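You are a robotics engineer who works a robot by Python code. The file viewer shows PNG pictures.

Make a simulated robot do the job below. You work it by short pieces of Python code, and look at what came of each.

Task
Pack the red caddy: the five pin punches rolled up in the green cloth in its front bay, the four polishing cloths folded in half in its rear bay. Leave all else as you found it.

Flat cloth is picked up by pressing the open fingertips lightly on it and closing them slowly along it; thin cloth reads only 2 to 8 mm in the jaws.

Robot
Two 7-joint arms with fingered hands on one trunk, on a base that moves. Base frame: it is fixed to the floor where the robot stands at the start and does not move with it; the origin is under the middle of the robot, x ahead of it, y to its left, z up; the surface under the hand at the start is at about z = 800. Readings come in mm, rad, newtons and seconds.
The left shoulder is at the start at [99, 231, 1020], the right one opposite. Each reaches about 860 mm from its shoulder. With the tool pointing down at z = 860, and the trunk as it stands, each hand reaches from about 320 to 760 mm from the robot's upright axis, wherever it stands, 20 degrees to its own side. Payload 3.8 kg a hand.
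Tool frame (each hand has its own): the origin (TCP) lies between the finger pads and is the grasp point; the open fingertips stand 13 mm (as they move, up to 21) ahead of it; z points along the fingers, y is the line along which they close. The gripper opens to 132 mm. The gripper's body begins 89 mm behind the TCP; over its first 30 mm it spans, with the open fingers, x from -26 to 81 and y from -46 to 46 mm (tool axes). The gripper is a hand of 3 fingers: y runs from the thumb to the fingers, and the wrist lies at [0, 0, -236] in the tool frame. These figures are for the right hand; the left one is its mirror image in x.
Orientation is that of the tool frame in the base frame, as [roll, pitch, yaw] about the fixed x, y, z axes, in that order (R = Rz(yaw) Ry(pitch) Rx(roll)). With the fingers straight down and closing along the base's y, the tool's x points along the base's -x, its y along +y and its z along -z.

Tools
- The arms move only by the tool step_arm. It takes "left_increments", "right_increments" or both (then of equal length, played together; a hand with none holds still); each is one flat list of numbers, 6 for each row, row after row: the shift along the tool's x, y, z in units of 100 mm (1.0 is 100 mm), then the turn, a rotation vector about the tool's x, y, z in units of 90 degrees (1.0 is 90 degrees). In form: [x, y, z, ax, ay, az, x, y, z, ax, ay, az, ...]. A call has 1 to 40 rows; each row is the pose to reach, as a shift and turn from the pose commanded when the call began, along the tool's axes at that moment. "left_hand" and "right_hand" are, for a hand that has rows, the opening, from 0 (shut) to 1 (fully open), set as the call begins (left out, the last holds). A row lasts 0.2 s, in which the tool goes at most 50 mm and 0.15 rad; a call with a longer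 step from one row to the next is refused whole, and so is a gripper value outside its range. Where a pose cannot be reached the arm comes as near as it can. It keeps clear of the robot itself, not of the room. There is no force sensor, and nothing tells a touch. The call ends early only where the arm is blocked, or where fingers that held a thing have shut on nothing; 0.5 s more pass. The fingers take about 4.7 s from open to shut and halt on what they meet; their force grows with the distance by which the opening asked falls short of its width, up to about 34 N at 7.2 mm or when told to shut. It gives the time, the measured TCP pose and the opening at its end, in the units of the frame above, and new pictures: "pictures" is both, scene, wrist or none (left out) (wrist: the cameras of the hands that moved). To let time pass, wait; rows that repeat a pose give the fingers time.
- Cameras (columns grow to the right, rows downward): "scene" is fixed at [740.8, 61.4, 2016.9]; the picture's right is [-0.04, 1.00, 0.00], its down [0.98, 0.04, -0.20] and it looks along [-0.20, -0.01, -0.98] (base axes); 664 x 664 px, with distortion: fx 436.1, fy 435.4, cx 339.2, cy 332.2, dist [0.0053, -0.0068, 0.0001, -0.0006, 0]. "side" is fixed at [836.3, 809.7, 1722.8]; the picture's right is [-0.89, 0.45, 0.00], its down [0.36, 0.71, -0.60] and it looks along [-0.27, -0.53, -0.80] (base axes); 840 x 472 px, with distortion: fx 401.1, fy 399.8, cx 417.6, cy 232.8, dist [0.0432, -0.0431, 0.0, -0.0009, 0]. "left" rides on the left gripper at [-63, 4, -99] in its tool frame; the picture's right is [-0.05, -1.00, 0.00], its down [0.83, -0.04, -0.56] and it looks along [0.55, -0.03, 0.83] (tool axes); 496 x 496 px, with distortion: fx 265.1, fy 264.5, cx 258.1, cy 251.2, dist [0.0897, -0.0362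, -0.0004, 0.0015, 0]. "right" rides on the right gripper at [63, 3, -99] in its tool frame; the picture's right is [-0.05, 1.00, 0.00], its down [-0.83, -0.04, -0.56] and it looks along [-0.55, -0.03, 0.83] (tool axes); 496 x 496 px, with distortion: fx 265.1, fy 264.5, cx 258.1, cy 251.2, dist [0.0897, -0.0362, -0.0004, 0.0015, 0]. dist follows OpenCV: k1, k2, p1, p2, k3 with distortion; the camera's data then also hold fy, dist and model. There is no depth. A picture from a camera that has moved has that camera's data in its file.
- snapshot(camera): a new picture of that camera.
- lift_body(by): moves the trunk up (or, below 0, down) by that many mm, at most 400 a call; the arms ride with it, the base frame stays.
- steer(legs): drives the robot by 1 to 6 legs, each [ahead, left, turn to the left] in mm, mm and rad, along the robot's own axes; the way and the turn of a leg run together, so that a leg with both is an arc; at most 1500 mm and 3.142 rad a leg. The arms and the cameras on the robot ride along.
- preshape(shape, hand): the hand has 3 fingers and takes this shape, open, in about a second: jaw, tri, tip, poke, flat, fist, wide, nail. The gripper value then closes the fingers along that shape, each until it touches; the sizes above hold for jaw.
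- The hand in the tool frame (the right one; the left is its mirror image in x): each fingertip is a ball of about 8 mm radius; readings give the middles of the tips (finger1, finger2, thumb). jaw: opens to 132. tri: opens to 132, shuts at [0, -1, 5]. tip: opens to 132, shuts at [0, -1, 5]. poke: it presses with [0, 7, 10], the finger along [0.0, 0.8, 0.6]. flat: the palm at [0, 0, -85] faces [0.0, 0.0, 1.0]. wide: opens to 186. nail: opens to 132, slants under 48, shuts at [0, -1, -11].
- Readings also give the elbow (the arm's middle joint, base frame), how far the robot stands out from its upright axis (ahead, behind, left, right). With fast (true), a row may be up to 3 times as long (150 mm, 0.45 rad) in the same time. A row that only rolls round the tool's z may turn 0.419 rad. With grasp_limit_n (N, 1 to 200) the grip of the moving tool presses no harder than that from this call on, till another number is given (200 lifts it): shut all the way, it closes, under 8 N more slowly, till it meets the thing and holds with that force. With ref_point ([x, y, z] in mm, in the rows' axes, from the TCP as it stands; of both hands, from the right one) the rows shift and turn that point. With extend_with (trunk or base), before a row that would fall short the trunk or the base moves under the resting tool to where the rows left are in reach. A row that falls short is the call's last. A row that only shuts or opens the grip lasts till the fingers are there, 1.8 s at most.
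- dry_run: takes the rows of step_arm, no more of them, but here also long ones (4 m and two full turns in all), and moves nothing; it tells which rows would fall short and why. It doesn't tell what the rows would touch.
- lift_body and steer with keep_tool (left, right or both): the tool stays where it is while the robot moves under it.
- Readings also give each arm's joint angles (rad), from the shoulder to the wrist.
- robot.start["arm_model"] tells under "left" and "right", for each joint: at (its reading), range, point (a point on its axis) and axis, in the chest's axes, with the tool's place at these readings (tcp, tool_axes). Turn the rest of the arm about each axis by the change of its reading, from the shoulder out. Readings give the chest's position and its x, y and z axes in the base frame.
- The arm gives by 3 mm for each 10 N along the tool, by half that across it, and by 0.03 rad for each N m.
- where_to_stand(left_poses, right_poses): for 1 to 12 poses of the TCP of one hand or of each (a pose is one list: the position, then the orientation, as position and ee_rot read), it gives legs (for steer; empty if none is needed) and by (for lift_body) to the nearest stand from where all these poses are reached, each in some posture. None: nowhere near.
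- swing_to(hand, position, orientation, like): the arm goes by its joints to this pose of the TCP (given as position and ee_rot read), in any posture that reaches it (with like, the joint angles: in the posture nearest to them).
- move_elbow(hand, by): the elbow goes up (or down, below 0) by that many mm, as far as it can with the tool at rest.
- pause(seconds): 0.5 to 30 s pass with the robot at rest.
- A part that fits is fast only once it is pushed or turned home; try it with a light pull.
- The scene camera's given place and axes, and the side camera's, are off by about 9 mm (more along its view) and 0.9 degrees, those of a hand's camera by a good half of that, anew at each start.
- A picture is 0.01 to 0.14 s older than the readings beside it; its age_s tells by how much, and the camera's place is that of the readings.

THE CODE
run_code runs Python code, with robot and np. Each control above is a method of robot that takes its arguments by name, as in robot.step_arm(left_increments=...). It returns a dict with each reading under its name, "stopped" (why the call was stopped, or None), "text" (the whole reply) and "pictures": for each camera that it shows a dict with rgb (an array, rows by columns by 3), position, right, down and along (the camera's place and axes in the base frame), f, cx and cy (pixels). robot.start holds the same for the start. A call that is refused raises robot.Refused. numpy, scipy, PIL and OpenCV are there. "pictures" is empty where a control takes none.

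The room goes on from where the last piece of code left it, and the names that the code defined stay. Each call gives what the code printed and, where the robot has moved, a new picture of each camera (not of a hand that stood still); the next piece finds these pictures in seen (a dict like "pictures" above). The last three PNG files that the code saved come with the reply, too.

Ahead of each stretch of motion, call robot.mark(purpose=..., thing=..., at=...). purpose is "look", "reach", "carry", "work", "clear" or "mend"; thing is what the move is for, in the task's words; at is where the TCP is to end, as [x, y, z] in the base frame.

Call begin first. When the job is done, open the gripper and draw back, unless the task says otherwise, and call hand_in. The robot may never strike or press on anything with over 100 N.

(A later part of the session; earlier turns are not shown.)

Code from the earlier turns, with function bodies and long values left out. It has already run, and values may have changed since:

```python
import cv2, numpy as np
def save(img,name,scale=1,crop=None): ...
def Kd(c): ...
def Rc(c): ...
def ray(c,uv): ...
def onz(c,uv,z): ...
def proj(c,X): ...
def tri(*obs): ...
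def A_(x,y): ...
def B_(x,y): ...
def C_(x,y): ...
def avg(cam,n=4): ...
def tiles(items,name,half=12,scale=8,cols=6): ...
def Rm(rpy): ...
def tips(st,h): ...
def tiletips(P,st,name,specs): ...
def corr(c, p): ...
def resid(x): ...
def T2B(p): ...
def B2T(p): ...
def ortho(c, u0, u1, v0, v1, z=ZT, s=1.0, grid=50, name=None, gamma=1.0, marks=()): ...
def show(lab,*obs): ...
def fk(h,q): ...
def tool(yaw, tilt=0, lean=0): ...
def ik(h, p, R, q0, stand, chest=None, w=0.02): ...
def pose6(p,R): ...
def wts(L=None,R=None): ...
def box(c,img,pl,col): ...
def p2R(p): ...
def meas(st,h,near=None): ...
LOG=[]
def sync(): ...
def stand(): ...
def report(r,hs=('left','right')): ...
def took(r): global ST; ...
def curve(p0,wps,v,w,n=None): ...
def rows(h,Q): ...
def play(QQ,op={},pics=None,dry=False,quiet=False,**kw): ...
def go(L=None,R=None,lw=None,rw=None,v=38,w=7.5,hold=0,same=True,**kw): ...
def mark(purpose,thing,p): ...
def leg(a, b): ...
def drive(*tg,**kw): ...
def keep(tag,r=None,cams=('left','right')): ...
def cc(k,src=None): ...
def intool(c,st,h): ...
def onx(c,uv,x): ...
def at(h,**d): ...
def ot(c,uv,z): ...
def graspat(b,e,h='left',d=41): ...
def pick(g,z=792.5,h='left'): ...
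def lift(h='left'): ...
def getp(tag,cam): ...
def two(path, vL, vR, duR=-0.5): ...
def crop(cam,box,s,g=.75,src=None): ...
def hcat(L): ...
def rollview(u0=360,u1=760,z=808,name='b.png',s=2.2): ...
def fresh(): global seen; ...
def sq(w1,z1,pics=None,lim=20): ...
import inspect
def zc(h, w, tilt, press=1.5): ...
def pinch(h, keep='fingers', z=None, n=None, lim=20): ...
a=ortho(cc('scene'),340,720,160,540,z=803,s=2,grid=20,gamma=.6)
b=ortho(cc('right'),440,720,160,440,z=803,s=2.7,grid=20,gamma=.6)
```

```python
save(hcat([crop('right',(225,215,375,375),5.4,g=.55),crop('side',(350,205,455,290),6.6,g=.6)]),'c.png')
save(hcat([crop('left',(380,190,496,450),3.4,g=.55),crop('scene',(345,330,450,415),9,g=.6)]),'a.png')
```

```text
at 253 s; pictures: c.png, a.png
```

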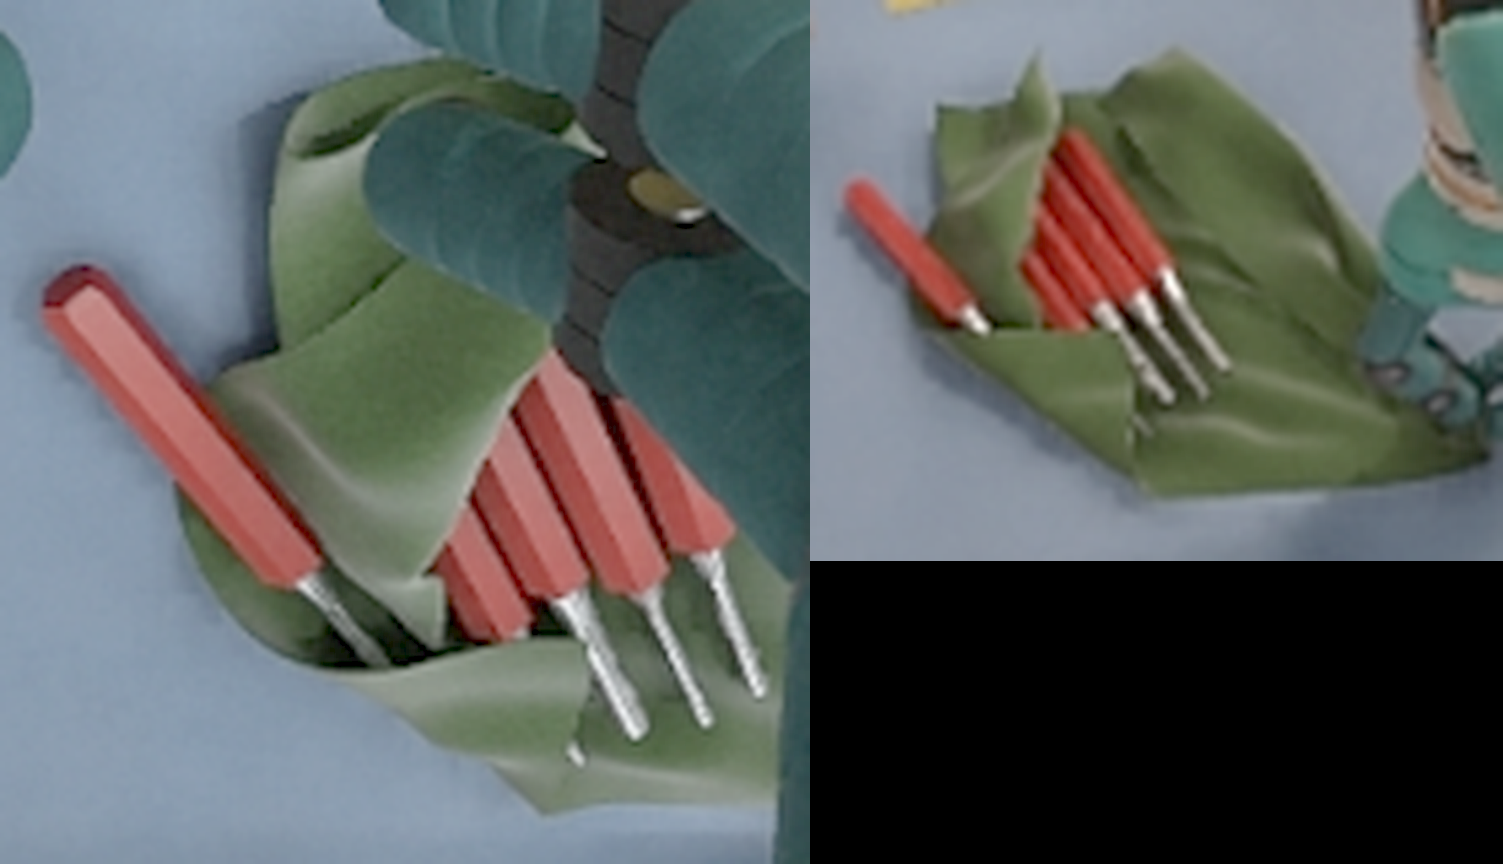

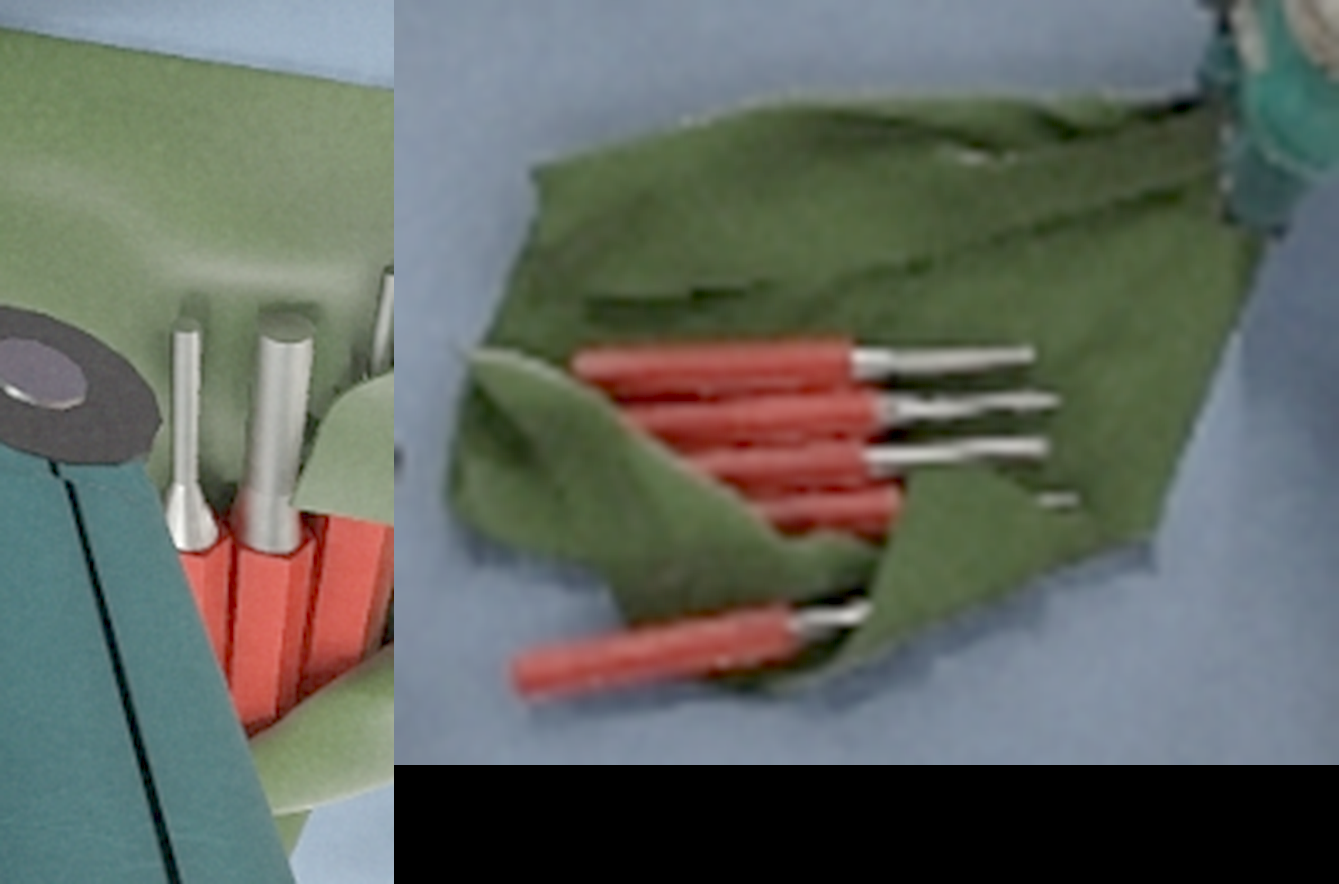

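```python
import types
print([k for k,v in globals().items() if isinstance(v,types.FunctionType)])
c=cc('right')
a=ortho(c,480,680,240,450,z=809,s=4.2,grid=10,gamma=.6); b=ortho(cc('scene'),480,680,260,450,z=806,s=3.5,grid=10,gamma=.6)
save(hcat([a,b]),'b.png')
```

```text
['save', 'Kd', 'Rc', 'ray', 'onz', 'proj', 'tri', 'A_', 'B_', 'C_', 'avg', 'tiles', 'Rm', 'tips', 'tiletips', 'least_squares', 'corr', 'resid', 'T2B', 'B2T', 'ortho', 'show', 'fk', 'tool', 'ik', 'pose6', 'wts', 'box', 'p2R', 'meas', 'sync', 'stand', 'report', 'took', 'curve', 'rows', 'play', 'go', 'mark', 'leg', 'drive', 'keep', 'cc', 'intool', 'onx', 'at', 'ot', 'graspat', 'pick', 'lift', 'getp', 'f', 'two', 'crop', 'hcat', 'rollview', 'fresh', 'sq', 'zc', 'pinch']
at 253 s; pictures: b.png
```

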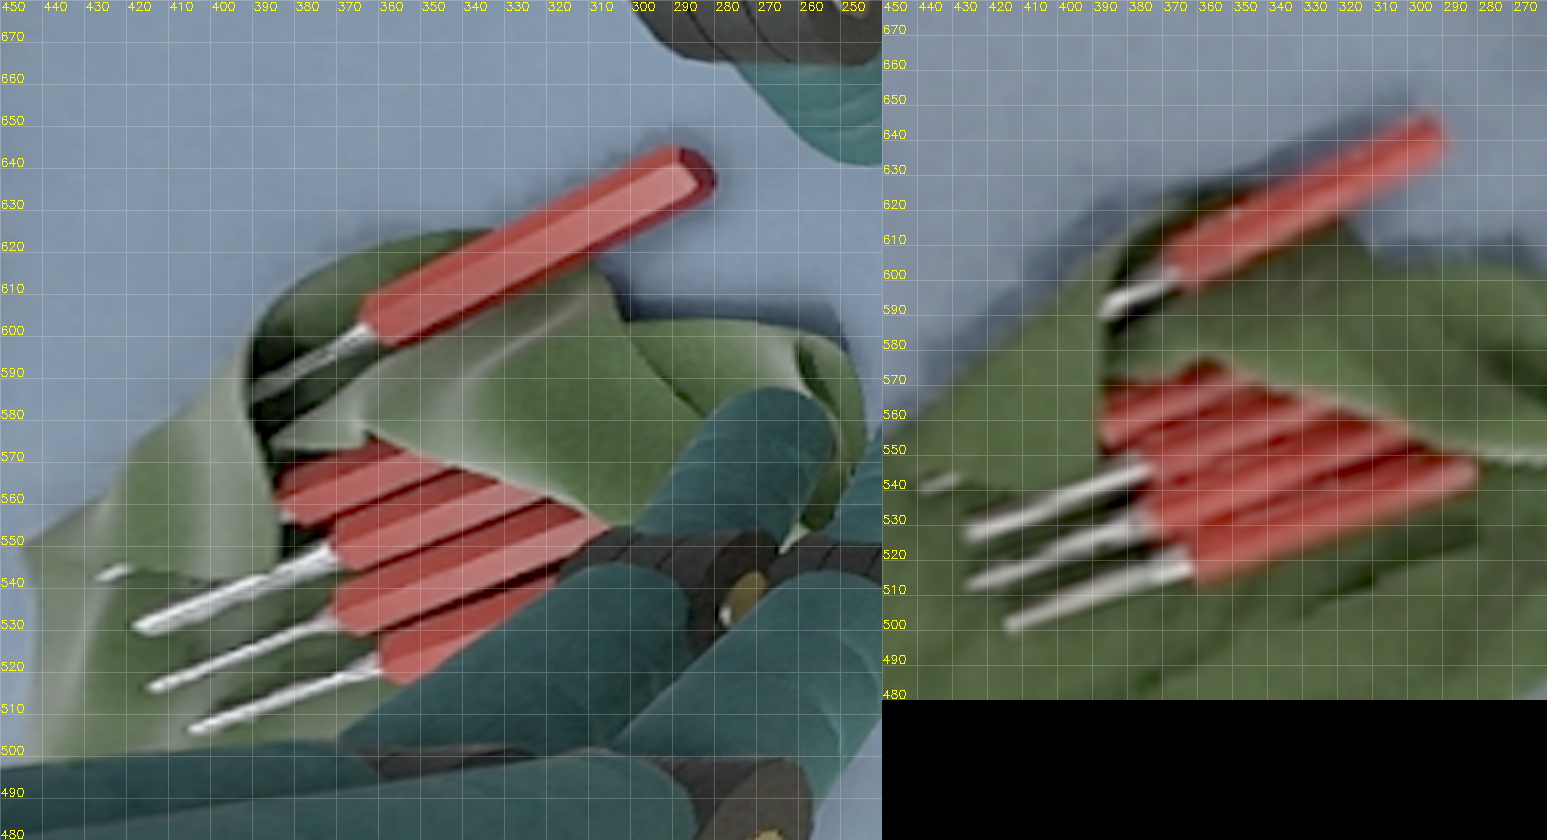

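```python
mark('mend','the fifth pin punch',(627,307,838))
r=robot.preshape(shape='nail',hand='right'); took(r)
W=[(625,235,915,115),(630,295,900,45),(627,307,868,25),(627,307,838,25)]
r=go(R=W,rw=24,v=30,w=8,pics='wrist')
fresh()
c=cc('right')
a=ortho(c,500,680,250,420,z=809,s=4.6,grid=10,gamma=.6,marks=[(627,307)])
save(hcat([a,crop('right',(120,90,400,400),2.67,g=.6)]),'a.png')
```

```text
t 259.6 stopped None
  right [627.7 307.  838.   25.2  -0.3  -0.1] off [ 0.7 -0.   0.   0.2 -0.3 -0.1] w 23.2 tips [[12.4, 20.2, -11.1], [-11.8, 19.8, -11.0], [0.2, -21.0, -11.6]]
at 260 s; pictures: scene, right, side, a.png
```

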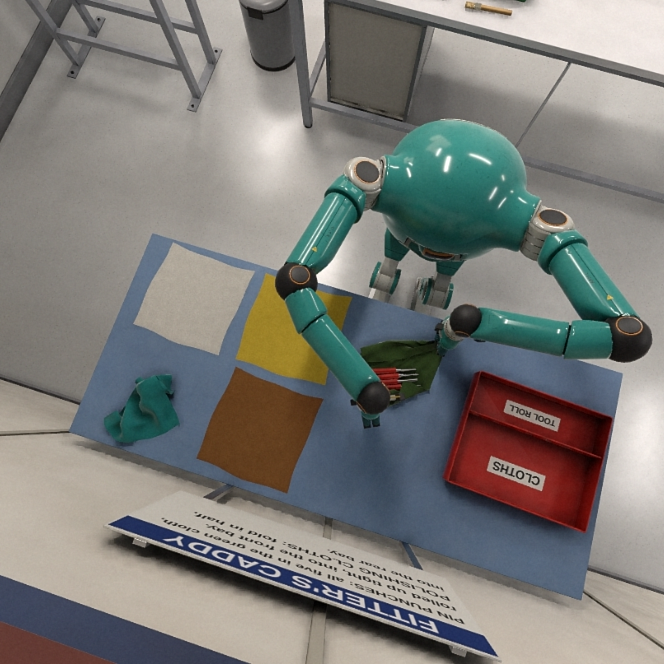

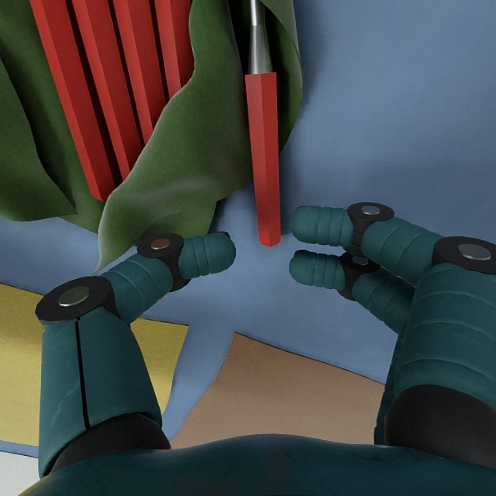

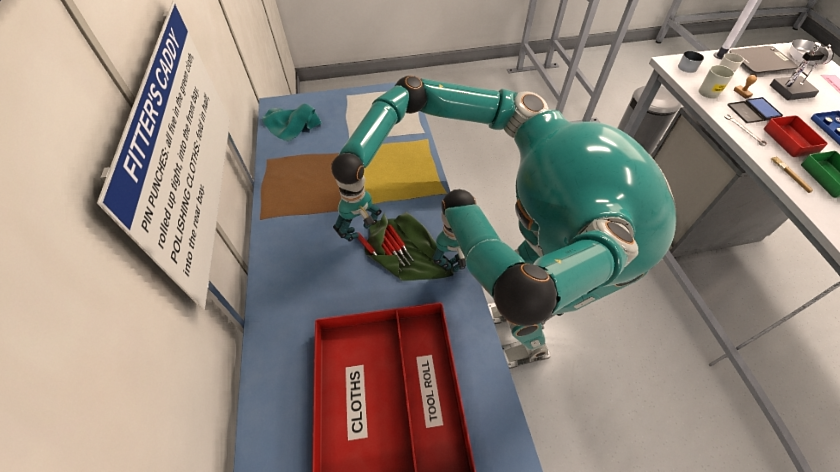

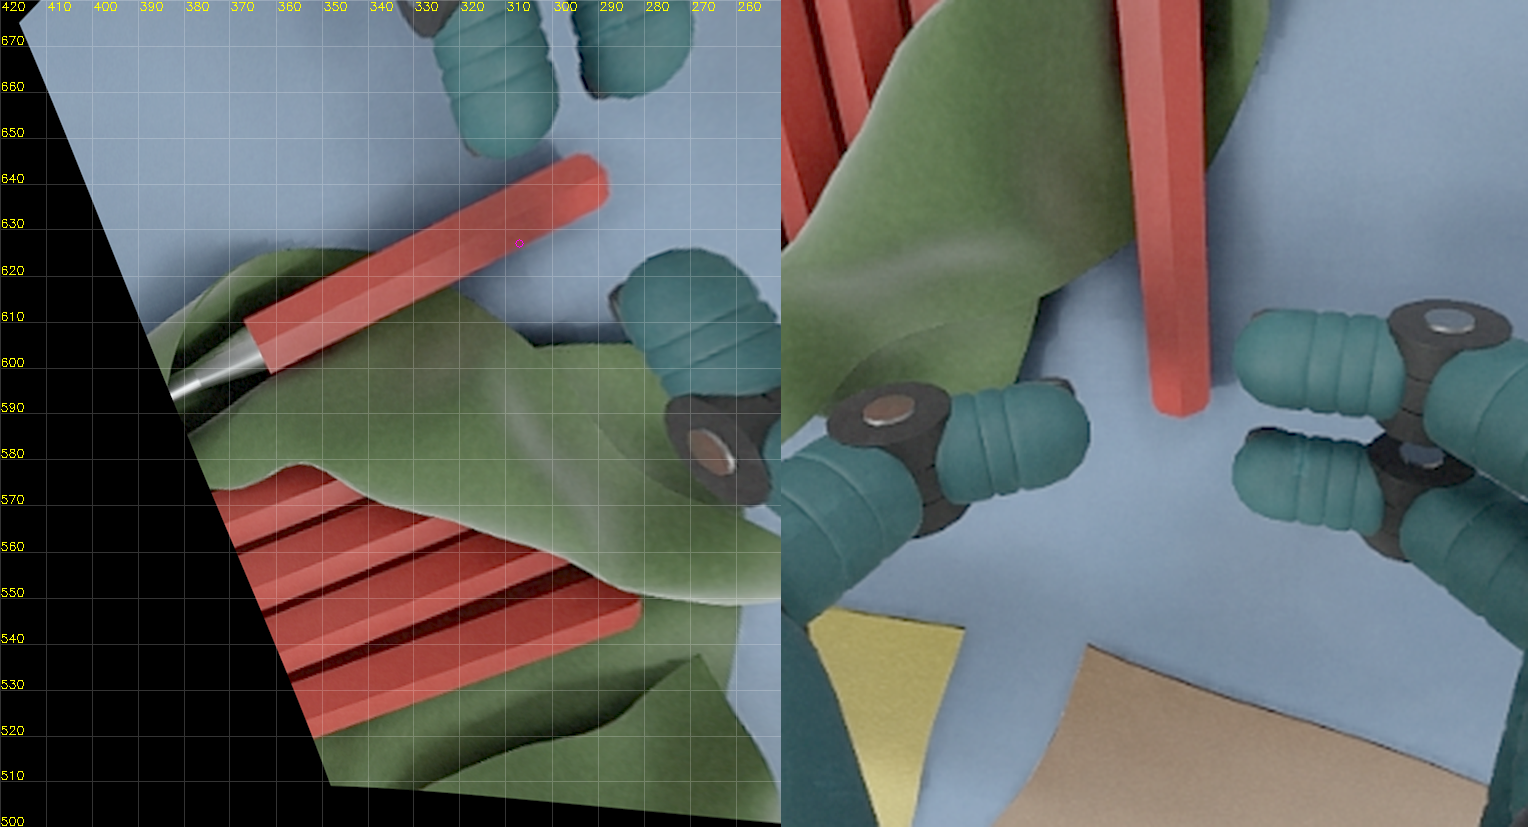

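```python
mark('mend','the fifth pin punch',(629,311,797))
r=pick((629.2,311,26),z=795,h='right')
print(r['right_width'])
ax=np.array([np.sin(np.radians(26)),-np.cos(np.radians(26))])
Q=np.array([at('right',dz=z,du=ax[0]*s,dv=ax[1]*s) for z,s in [(1,0),(3,0),(6,3),(9,12),(13,24),(20,33),(30,36),(40,36)]])
r=play({'right':Q},pics='wrist')
fresh()
save(hcat([crop('right',(100,0,400,330),2.4,g=.6),crop('side',(330,170,460,290),6,g=.6)]),'a.png')
```

```text
t 261.3 stopped None
  right [629.7 311.  796.7  25.9  -0.3  -0.1] off [ 0.5 -0.   1.7 -0.1 -0.3 -0.1] w 23.6 tips [[12.4, 20.2, -11.1], [-11.8, 19.8, -11.0], [0.2, -21.0, -11.6]]
t 262.6 stopped None
  right [629.8 311.  796.6  25.7  -0.3   0. ] off [ 0.6  0.   1.4 -0.3 -0.3  0. ] w 11.2 tips [[12.6, 12.6, -11.4], [-11.4, 11.3, -11.2], [0.2, -16.1, -11.8]]
11.2
t 264.5 stopped stopped in row 8 (right hand): the held thing left the tool; the commanded pose is now the measured one
  right [645.1 278.5 835.6  25.7  -0.2  -0. ] off [ 0.1 -0.1  0.4 -0.3 -0.2 -0. ] w 0.0 tips [[11.6, 4.9, -10.9], [-12.2, 4.2, -11.3], [-0.2, -8.5, -12.0]]
time: 264.5
left_position: [507.6, 333.4, 825.9]
left_ee_rot: [3.136, 0.0, -1.843]
left_width: 0.0
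left_shape: jaw
left_fingertips: [[-12.2, 4.6, 4.9], [12.0, 3.1, 4.5], [0.1, -10.8, 4.0]]
left_joint angles: [2.599, 1.082, -1.812, 2.281, -1.243, 1.182, 1.595]
left_elbow: [563.9, 608.0, 1166.7]
right_position: [696.3, 94.2, 835.6]
right_ee_rot: [3.138, 0.002, 1.747]
right_width: 0.0
right_shape: nail
right_fingertips: [[11.6, 4.9, -10.9], [-12.2, 4.2, -11.3], [-0.2, -8.5, -12.0]]
right_joint angles: [2.265, 0.819, -1.524, 1.236, 1.812, -1.527, 0.445]
right_elbow: [437.2, -55.0, 1077.0]
right joints allow a turn about the tool's z of: [2.618, -3.316]
trunk travel left (down, up): [-302.0, 179.0]
robot x, y, heading: [123.0, 348.7, -0.275]
stands out: [680.0, 290.0, 440.0, 380.0]
chest position: [176.9, 334.7, 1003.9]
chest axes: [[0.8129, -0.229, -0.5355], [0.2711, 0.9625, 0.0], [0.5154, -0.1452, 0.8445]]
stopped in row 8 (right hand): the held thing left the tool; the commanded pose is now the measured one
Traceback (most recent call last):
  File "code106", line 6, in <module>
    r=play({'right':Q},pics='wrist')
  File "code11", line 48, in play
    report(r,QQ); print(r['text']); sync(); raise RuntimeError('stopped: '+str(r['stopped']))
                                            ^^^^^^^^^^^^^^^^^^^^^^^^^^^^^^^^^^^^^^^^^^^^^^^^^
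RuntimeError: stopped: stopped in row 8 (right hand): the held thing left the tool; the commanded pose is now the measured one
at 265 s; pictures: scene, right, side
```

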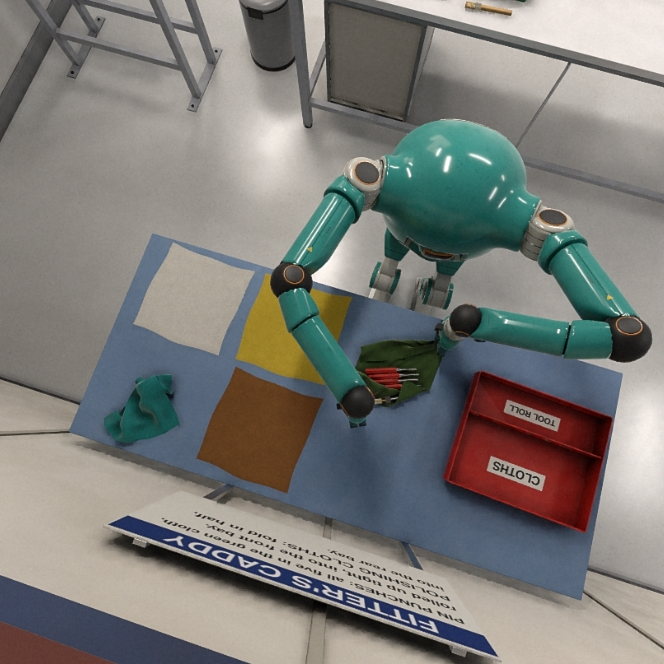

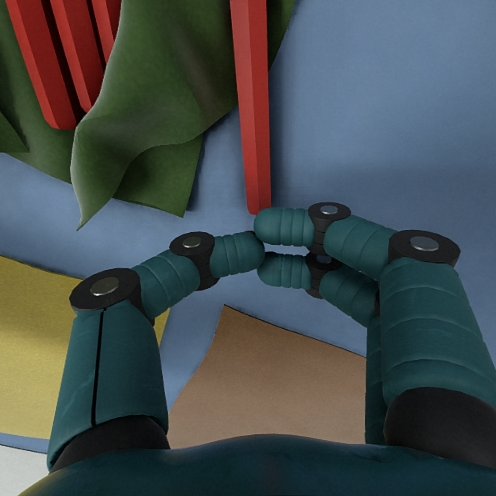

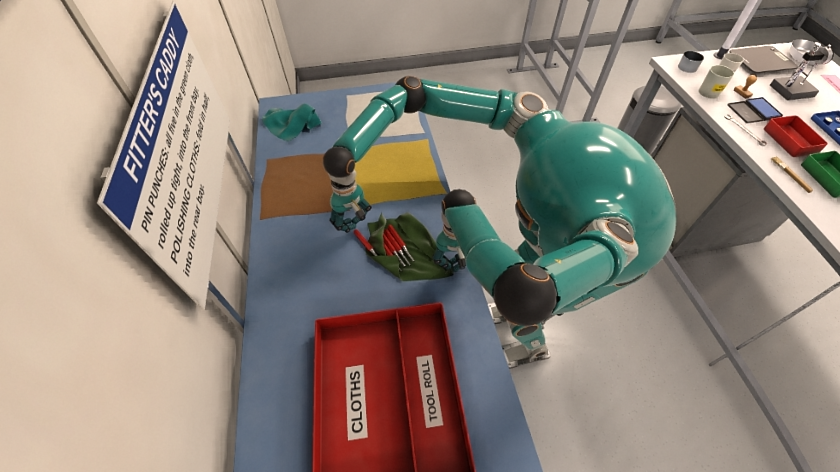

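```python
fresh()
c=cc('right')
a=ortho(c,560,690,250,380,z=809,s=6,grid=10,gamma=.6)
save(a,'a.png')
for uv in [(259,212),(248,0)]: print(ot(c,uv,808))
for l in LOG:
    if l.get('right_shape')=='nail' or l.get('left_shape')=='nail':
        print(l['time'],[(h[0],l[h+'_position'][2],l[h+'_width']) for h in ('left','right') if l.get(h+'_shape')=='nail'])
```

```text
[645.5 278.2 808. ]
[609.4 352.7 808. ]
15.3 [('l', 881.8, 124.0)]
16.3 [('l', 881.8, 130.5), ('r', 860.0, 131.8)]
22.2 [('l', 839.8, 28.8), ('r', 835.3, 27.6)]
23.9 [('l', 796.0, 28.8), ('r', 797.2, 27.6)]
24.8 [('l', 795.1, 28.8), ('r', 796.7, 28.2)]
25.5 [('l', 794.9, 17.1), ('r', 796.7, 17.4)]
27.9 [('l', 839.1, 7.8), ('r', 841.3, 7.1)]
31.4 [('l', 839.8, 7.1), ('r', 801.5, 7.4)]
32.8 [('l', 839.4, 7.1), ('r', 801.5, 19.8)]
39.7 [('l', 834.8, 7.1), ('r', 899.9, 19.8)]
41.0 [('l', 809.6, 6.2), ('r', 899.6, 19.8)]
42.2 [('l', 810.5, 22.6), ('r', 899.5, 19.8)]
46.3 [('l', 835.3, 25.4), ('r', 899.5, 19.8)]
47.7 [('l', 794.1, 25.7), ('r', 899.8, 19.8)]
49.2 [('l', 793.8, 11.2), ('r', 899.8, 19.8)]
51.0 [('l', 831.2, 7.1), ('r', 899.8, 19.8)]
54.7 [('l', 824.3, 6.8), ('r', 899.7, 19.8)]
55.7 [('l', 810.7, 6.8), ('r', 899.7, 19.8)]
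57.5 [('l', 811.3, 25.7), ('r', 899.7, 19.8)]
59.3 [('l', 885.4, 25.7), ('r', 899.8, 19.8)]
61.0 [('l', 885.8, 25.7), ('r', 900.2, 19.8)]
63.3 [('l', 841.6, 25.7), ('r', 900.0, 19.8)]
64.9 [('l', 795.7, 27.0), ('r', 900.2, 19.8)]
65.7 [('l', 795.8, 15.2), ('r', 900.0, 19.8)]
67.5 [('l', 832.2, 8.1), ('r', 900.0, 19.8)]
70.9 [('l', 829.1, 7.8), ('r', 900.0, 19.8)]
72.4 [('l', 810.8, 7.8), ('r', 899.9, 19.8)]
74.1 [('l', 811.0, 25.4), ('r', 900.0, 19.8)]
78.7 [('l', 841.1, 25.4), ('r', 899.9, 19.8)]
80.3 [('l', 796.3, 26.4), ('r', 900.1, 19.8)]
81.2 [('l', 796.4, 13.9), ('r', 899.9, 19.8)]
83.1 [('l', 832.6, 8.4), ('r', 900.0, 19.8)]
87.2 [('l', 830.9, 7.4), ('r', 899.9, 19.8)]
88.4 [('l', 811.5, 7.8), ('r', 900.1, 19.8)]
90.0 [('l', 810.0, 24.2), ('r', 900.0, 19.8)]
91.6 [('l', 879.5, 24.2), ('r', 899.9, 19.8)]
92.5 [('l', 879.3, 24.2)]
143.0 [('r', 855.6, 131.8)]
149.1 [('r', 862.0, 90.5)]
150.8 [('r', 816.1, 79.0)]
151.9 [('r', 815.8, 67.6)]
153.8 [('r', 809.2, 64.5)]
159.2 [('r', 811.2, 16.7)]
162.4 [('r', 805.5, 35.3)]
165.7 [('r', 848.1, 75.0)]
167.8 [('r', 899.7, 75.0)]
253.4 [('r', 904.8, 124.0)]
259.6 [('r', 838.0, 23.2)]
261.3 [('r', 796.7, 23.6)]
262.6 [('r', 796.6, 11.2)]
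264.5 [('r', 835.6, 0.0)]
at 265 s; pictures: a.png
```

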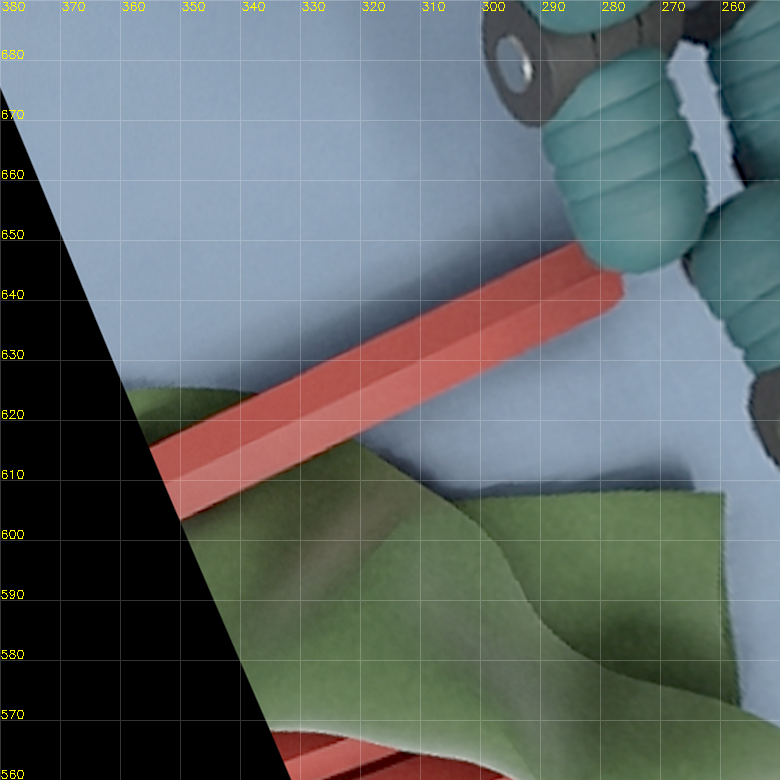

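```python
mark('mend','the fifth pin punch',(627,313,797))
r=go(R=[(636,296,838,26),(627.3,313.5,826,26)],rw=23,v=14,w=8,quiet=True)
r=pick((627.3,313.5,26),z=795,h='right')
r=lift('right')
r=robot.snapshot(camera='right'); fresh()
save(hcat([crop('right',(100,0,400,330),2.4,g=.6),crop('side',(330,170,460,290),6,g=.6)]),'a.png')
```

```text
t 267.4 stopped None
  right [627.8 313.5 796.9  25.9  -0.2  -0. ] off [ 0.5 -0.   1.9 -0.1 -0.2 -0. ] w 22.3 tips [[12.2, 18.9, -10.7], [-11.7, 18.5, -12.1], [0.4, -20.7, -12.2]]
t 268.8 stopped None
  right [627.7 313.9 796.5  25.9  -0.3   0. ] off [ 0.4  0.4  1.1 -0.1 -0.3  0. ] w 11.8 tips [[12.9, 13.4, -10.5], [-12.1, 12.5, -11.5], [-0.5, -16.4, -12.4]]
t 270.7 stopped None
  right [627.6 313.6 833.7  25.7  -0.2  -0. ] off [ 0.3  0.1  0.3 -0.3 -0.2 -0. ] w 7.4 tips [[12.3, 11.0, -11.2], [-12.2, 11.6, -11.1], [0.4, -14.0, -11.8]]
at 271 s; pictures: scene, right, side, a.png
```

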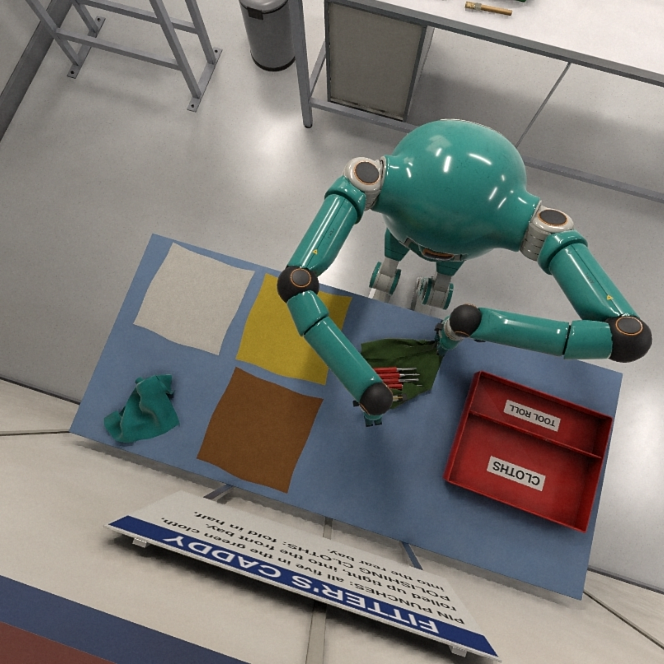

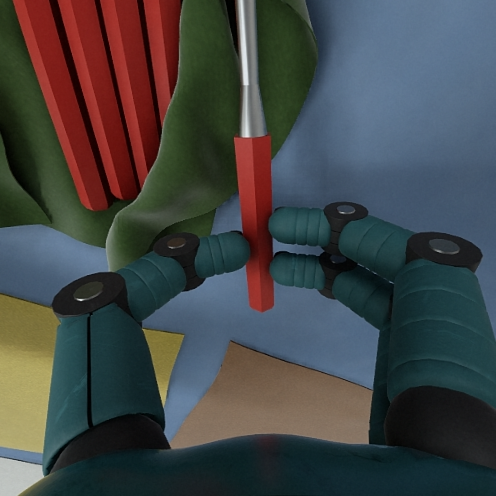

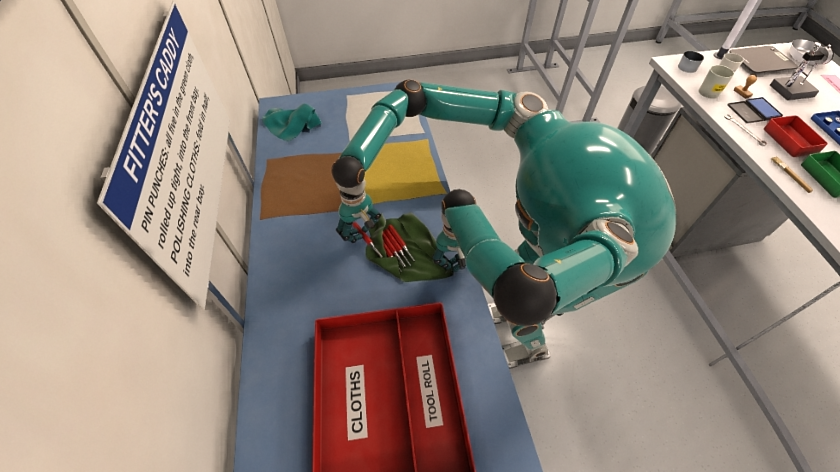

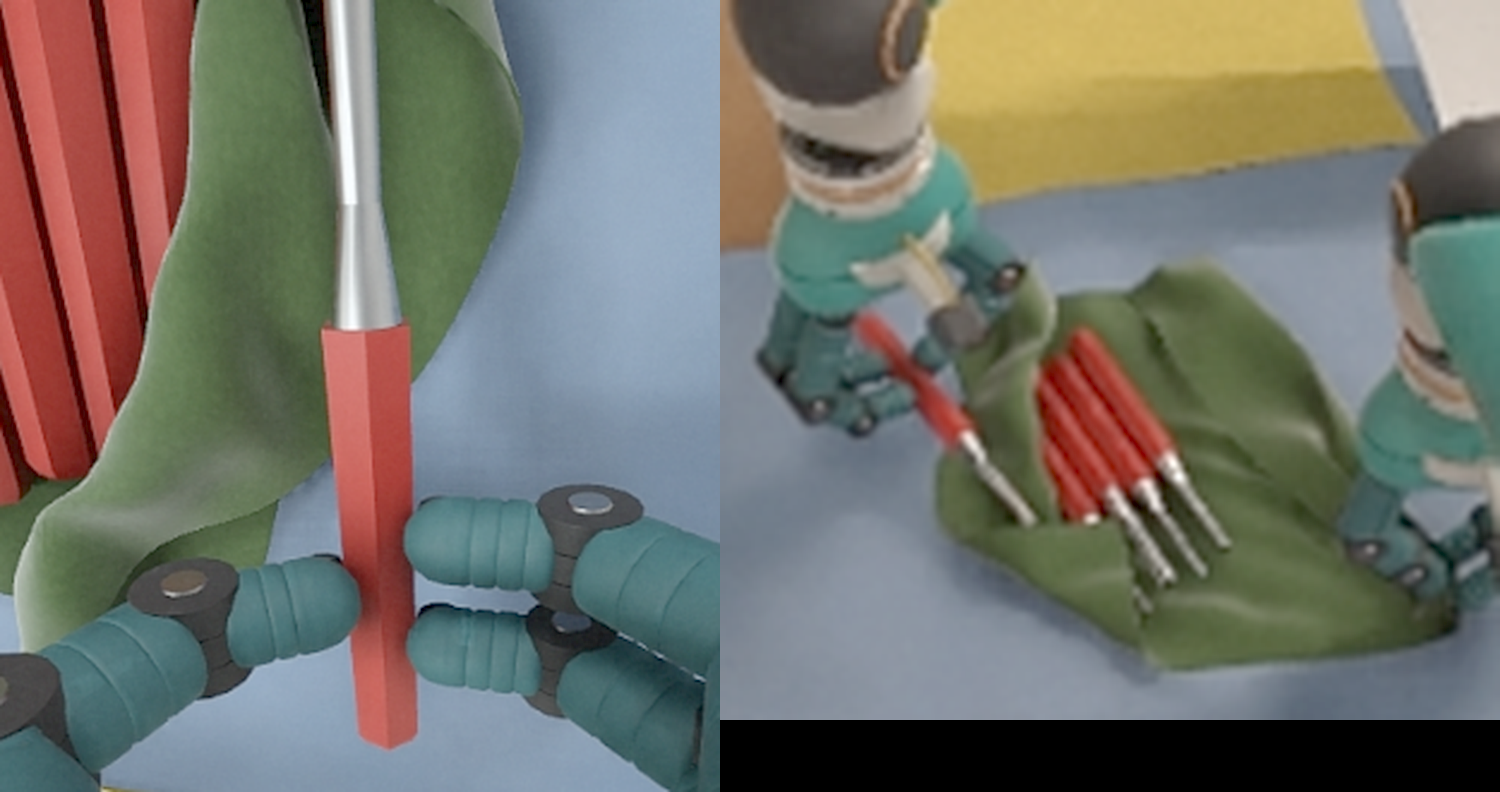

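```python
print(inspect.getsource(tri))
cr,cs=cc('right'),cc('side')
for a,b in [((261,305),(354.2,223.3)),((253,137),(370.3,243.7))]:
    t=tri([(cr,a),(cs,b)]); t=t[0] if isinstance(t,tuple) else t; print(B2T(t).round(1))
for uv in [(97,207),(123,199),(30,0),(72,0),(118,0),(165,0)]: print(uv,ot(cr,uv,813))
a=ortho(cr,490,640,260,400,z=814,s=5.5,grid=10,gamma=.6); save(a,'a.png')
```

```text
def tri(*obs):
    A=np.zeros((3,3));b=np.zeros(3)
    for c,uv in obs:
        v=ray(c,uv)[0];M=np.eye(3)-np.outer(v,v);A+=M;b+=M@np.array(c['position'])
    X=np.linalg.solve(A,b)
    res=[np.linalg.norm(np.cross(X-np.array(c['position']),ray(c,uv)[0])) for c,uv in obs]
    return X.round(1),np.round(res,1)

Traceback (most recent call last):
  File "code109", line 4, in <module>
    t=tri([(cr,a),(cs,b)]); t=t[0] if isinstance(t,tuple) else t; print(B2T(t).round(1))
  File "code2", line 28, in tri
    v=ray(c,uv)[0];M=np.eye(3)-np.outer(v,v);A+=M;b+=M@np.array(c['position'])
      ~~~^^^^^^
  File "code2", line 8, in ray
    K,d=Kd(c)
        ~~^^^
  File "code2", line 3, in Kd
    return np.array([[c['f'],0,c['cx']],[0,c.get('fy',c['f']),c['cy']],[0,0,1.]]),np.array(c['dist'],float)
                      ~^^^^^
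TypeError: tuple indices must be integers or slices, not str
at 271 s; pictures: none, as the robot has not moved
```

```python
for a,b in [((261,305),(354.2,223.3)),((253,137),(370.3,243.7))]:
    t,e=tri((cr,a),(cs,b)); print(B2T(t).round(1),e)
for uv in [(97,207),(123,199),(30,0),(72,0),(118,0),(165,0)]: print(uv,ot(cr,uv,813))
a=ortho(cr,490,640,260,400,z=814,s=5.5,grid=10,gamma=.6); save(a,'a.png')
```

```text
[642.  283.  842.4] [0.7 0.7]
[608.  351.1 827.3] [1.1 1.1]
(97, 207) [550.7 287.  813. ]
(123, 199) [561.8 296.4 813. ]
(30, 0) [524.4 358.1 813. ]
(72, 0) [537.6 363.5 813. ]
(118, 0) [551.9 369.6 813. ]
(165, 0) [566.5 375.9 813. ]
at 271 s; pictures: a.png
```

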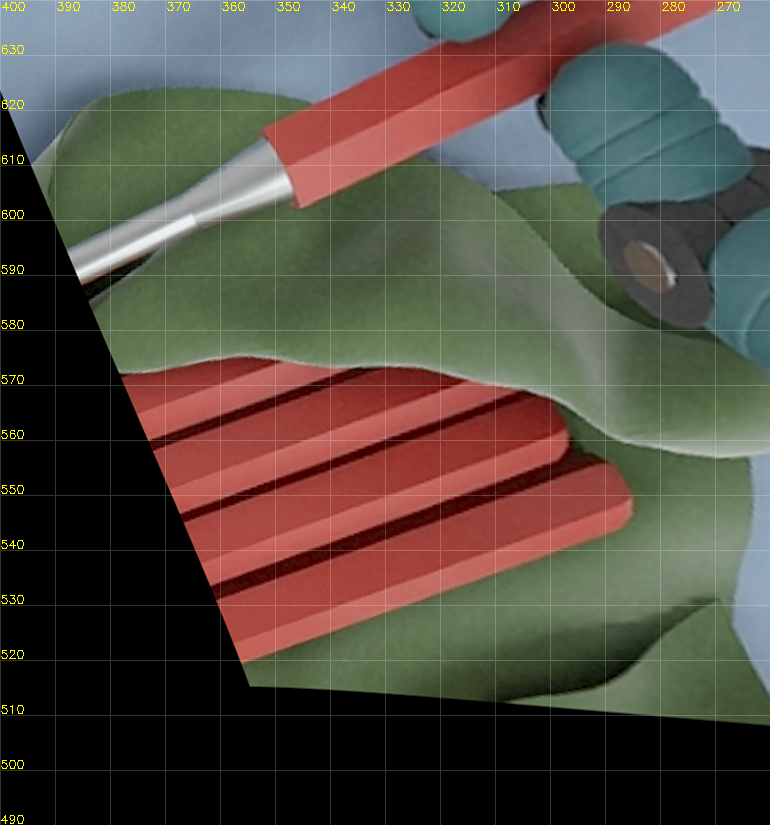

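```python
mark('carry','the fifth pin punch',(544,328,838))
r=go(R=[(633,302,840,26),(634,298,858,26,1,3),(600,305,874,24,2,6),(555,322,866,21,2,6),(544,327,842,19.5,2,6)],v=16,w=5,pics='wrist')
fresh()
a=ortho(cc('right'),490,640,260,400,z=816,s=5.5,grid=10,gamma=.6)
save(hcat([a,crop('side',(340,170,460,290),6.8,g=.6)]),'a.png')
```

```text
t 273.5 stopped None
  right [544.6 326.4 842.   19.7   2.    5.9] off [ 0.6 -0.6  0.   0.2 -0.  -0.1] w 7.4 tips [[12.3, 11.0, -11.2], [-12.2, 11.6, -11.1], [0.4, -14.0, -11.8]]
at 273 s; pictures: scene, right, side, a.png
```

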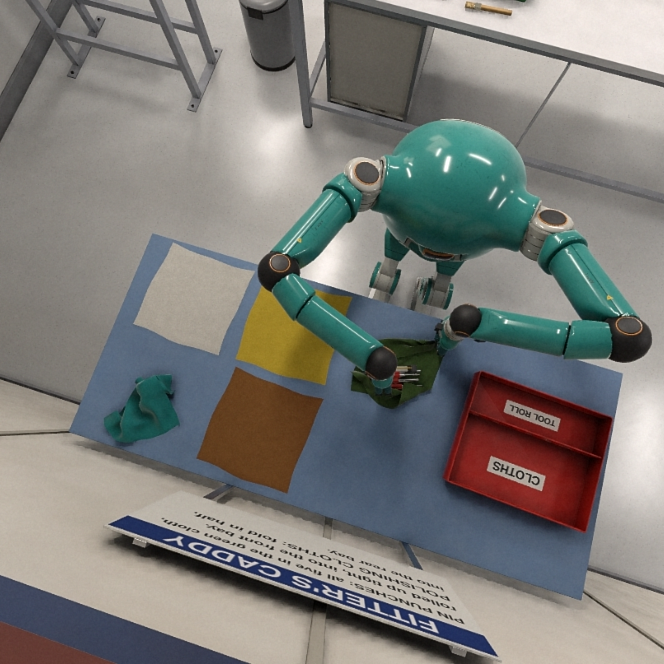

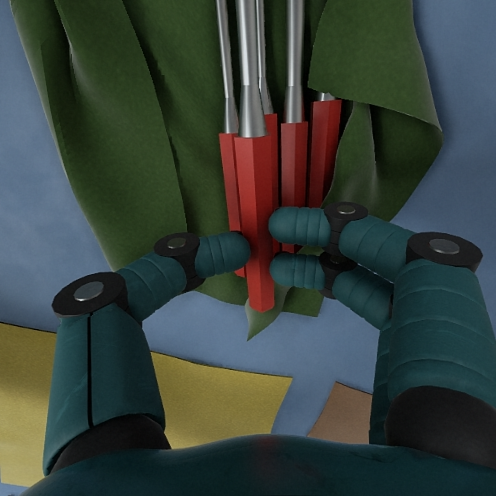

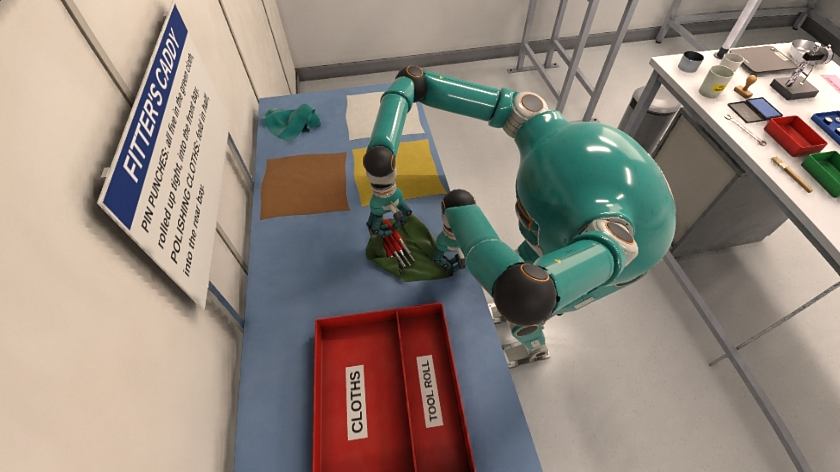

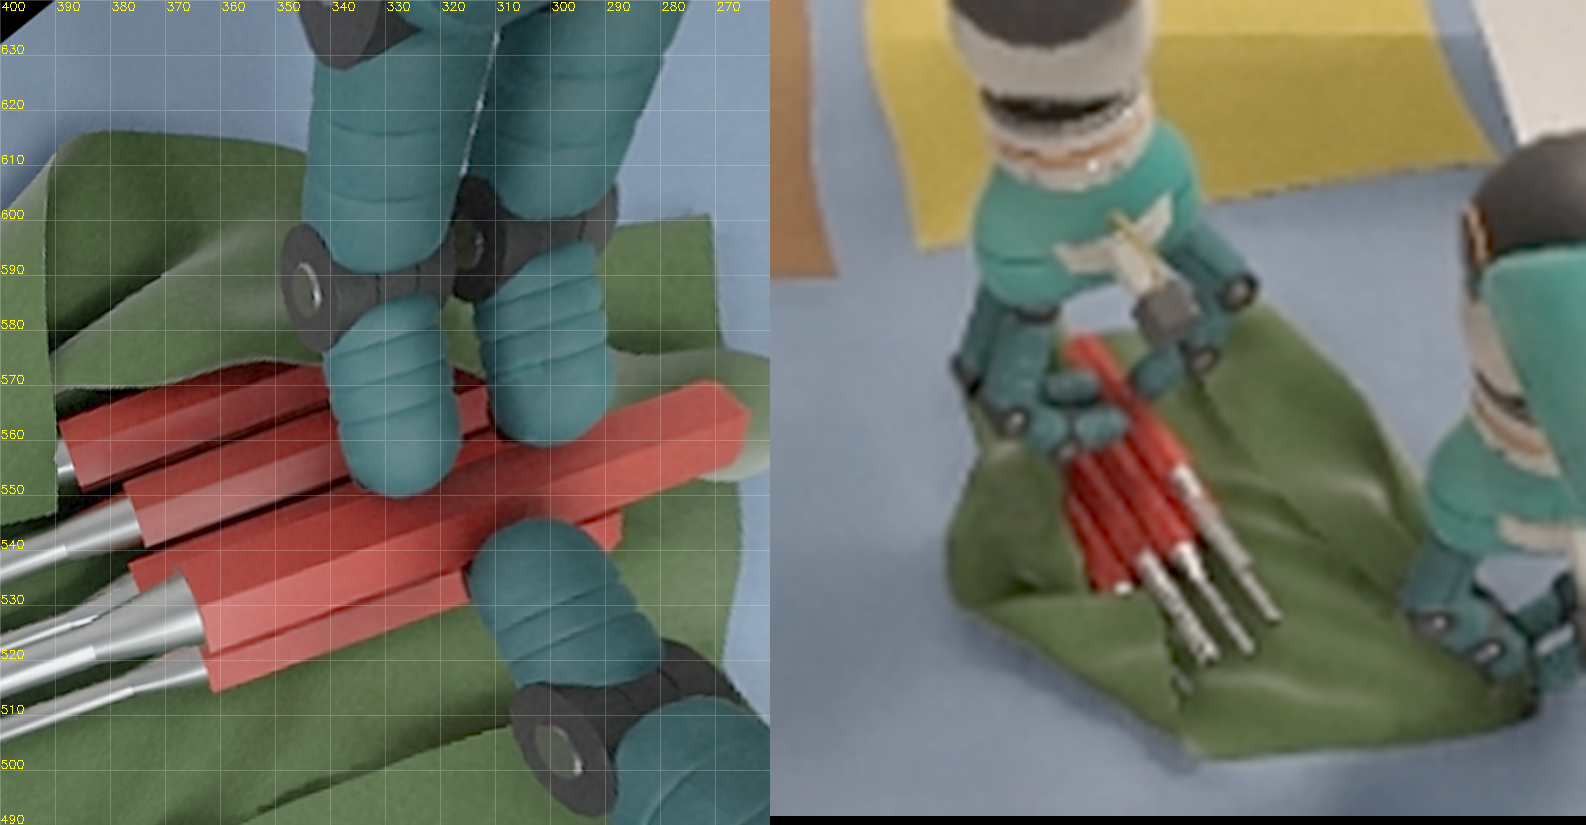

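```python
mark('carry','the fifth pin punch',(543,328,813))
r=go(R=[(543,327.5,824,19.5,2,5),(543,328,813.5,19.5,1,3)],v=9,w=5)
mark('clear','the fifth pin punch',(550,330,865))
r=play({'right':np.array([at('right',dz=z) for z in (0,0,0.5,1.5,6,16,30,44,52)])},{'right':24},pics='wrist')
fresh()
a=ortho(cc('right'),480,650,250,430,z=812,s=4.6,grid=10,gamma=.6)
save(hcat([a,crop('side',(340,170,460,290),6.5,g=.6)]),'a.png')
```

```text
t 274.9 stopped None
  right [543.3 328.  814.8  19.7   0.8   3. ] off [ 0.3  0.   1.3  0.2 -0.2 -0. ] w 7.1 tips [[12.0, 11.3, -10.4], [-12.2, 11.6, -11.1], [0.4, -14.0, -11.8]]
t 277.7 stopped None
  right [543.3 327.9 866.2  19.6   1.    2.9] off [ 0.3 -0.1  0.7  0.1 -0.  -0.1] w 23.2 tips [[11.9, 19.8, -11.4], [-12.1, 19.7, -10.1], [0.1, -21.4, -11.6]]
at 278 s; pictures: scene, right, side, a.png
```

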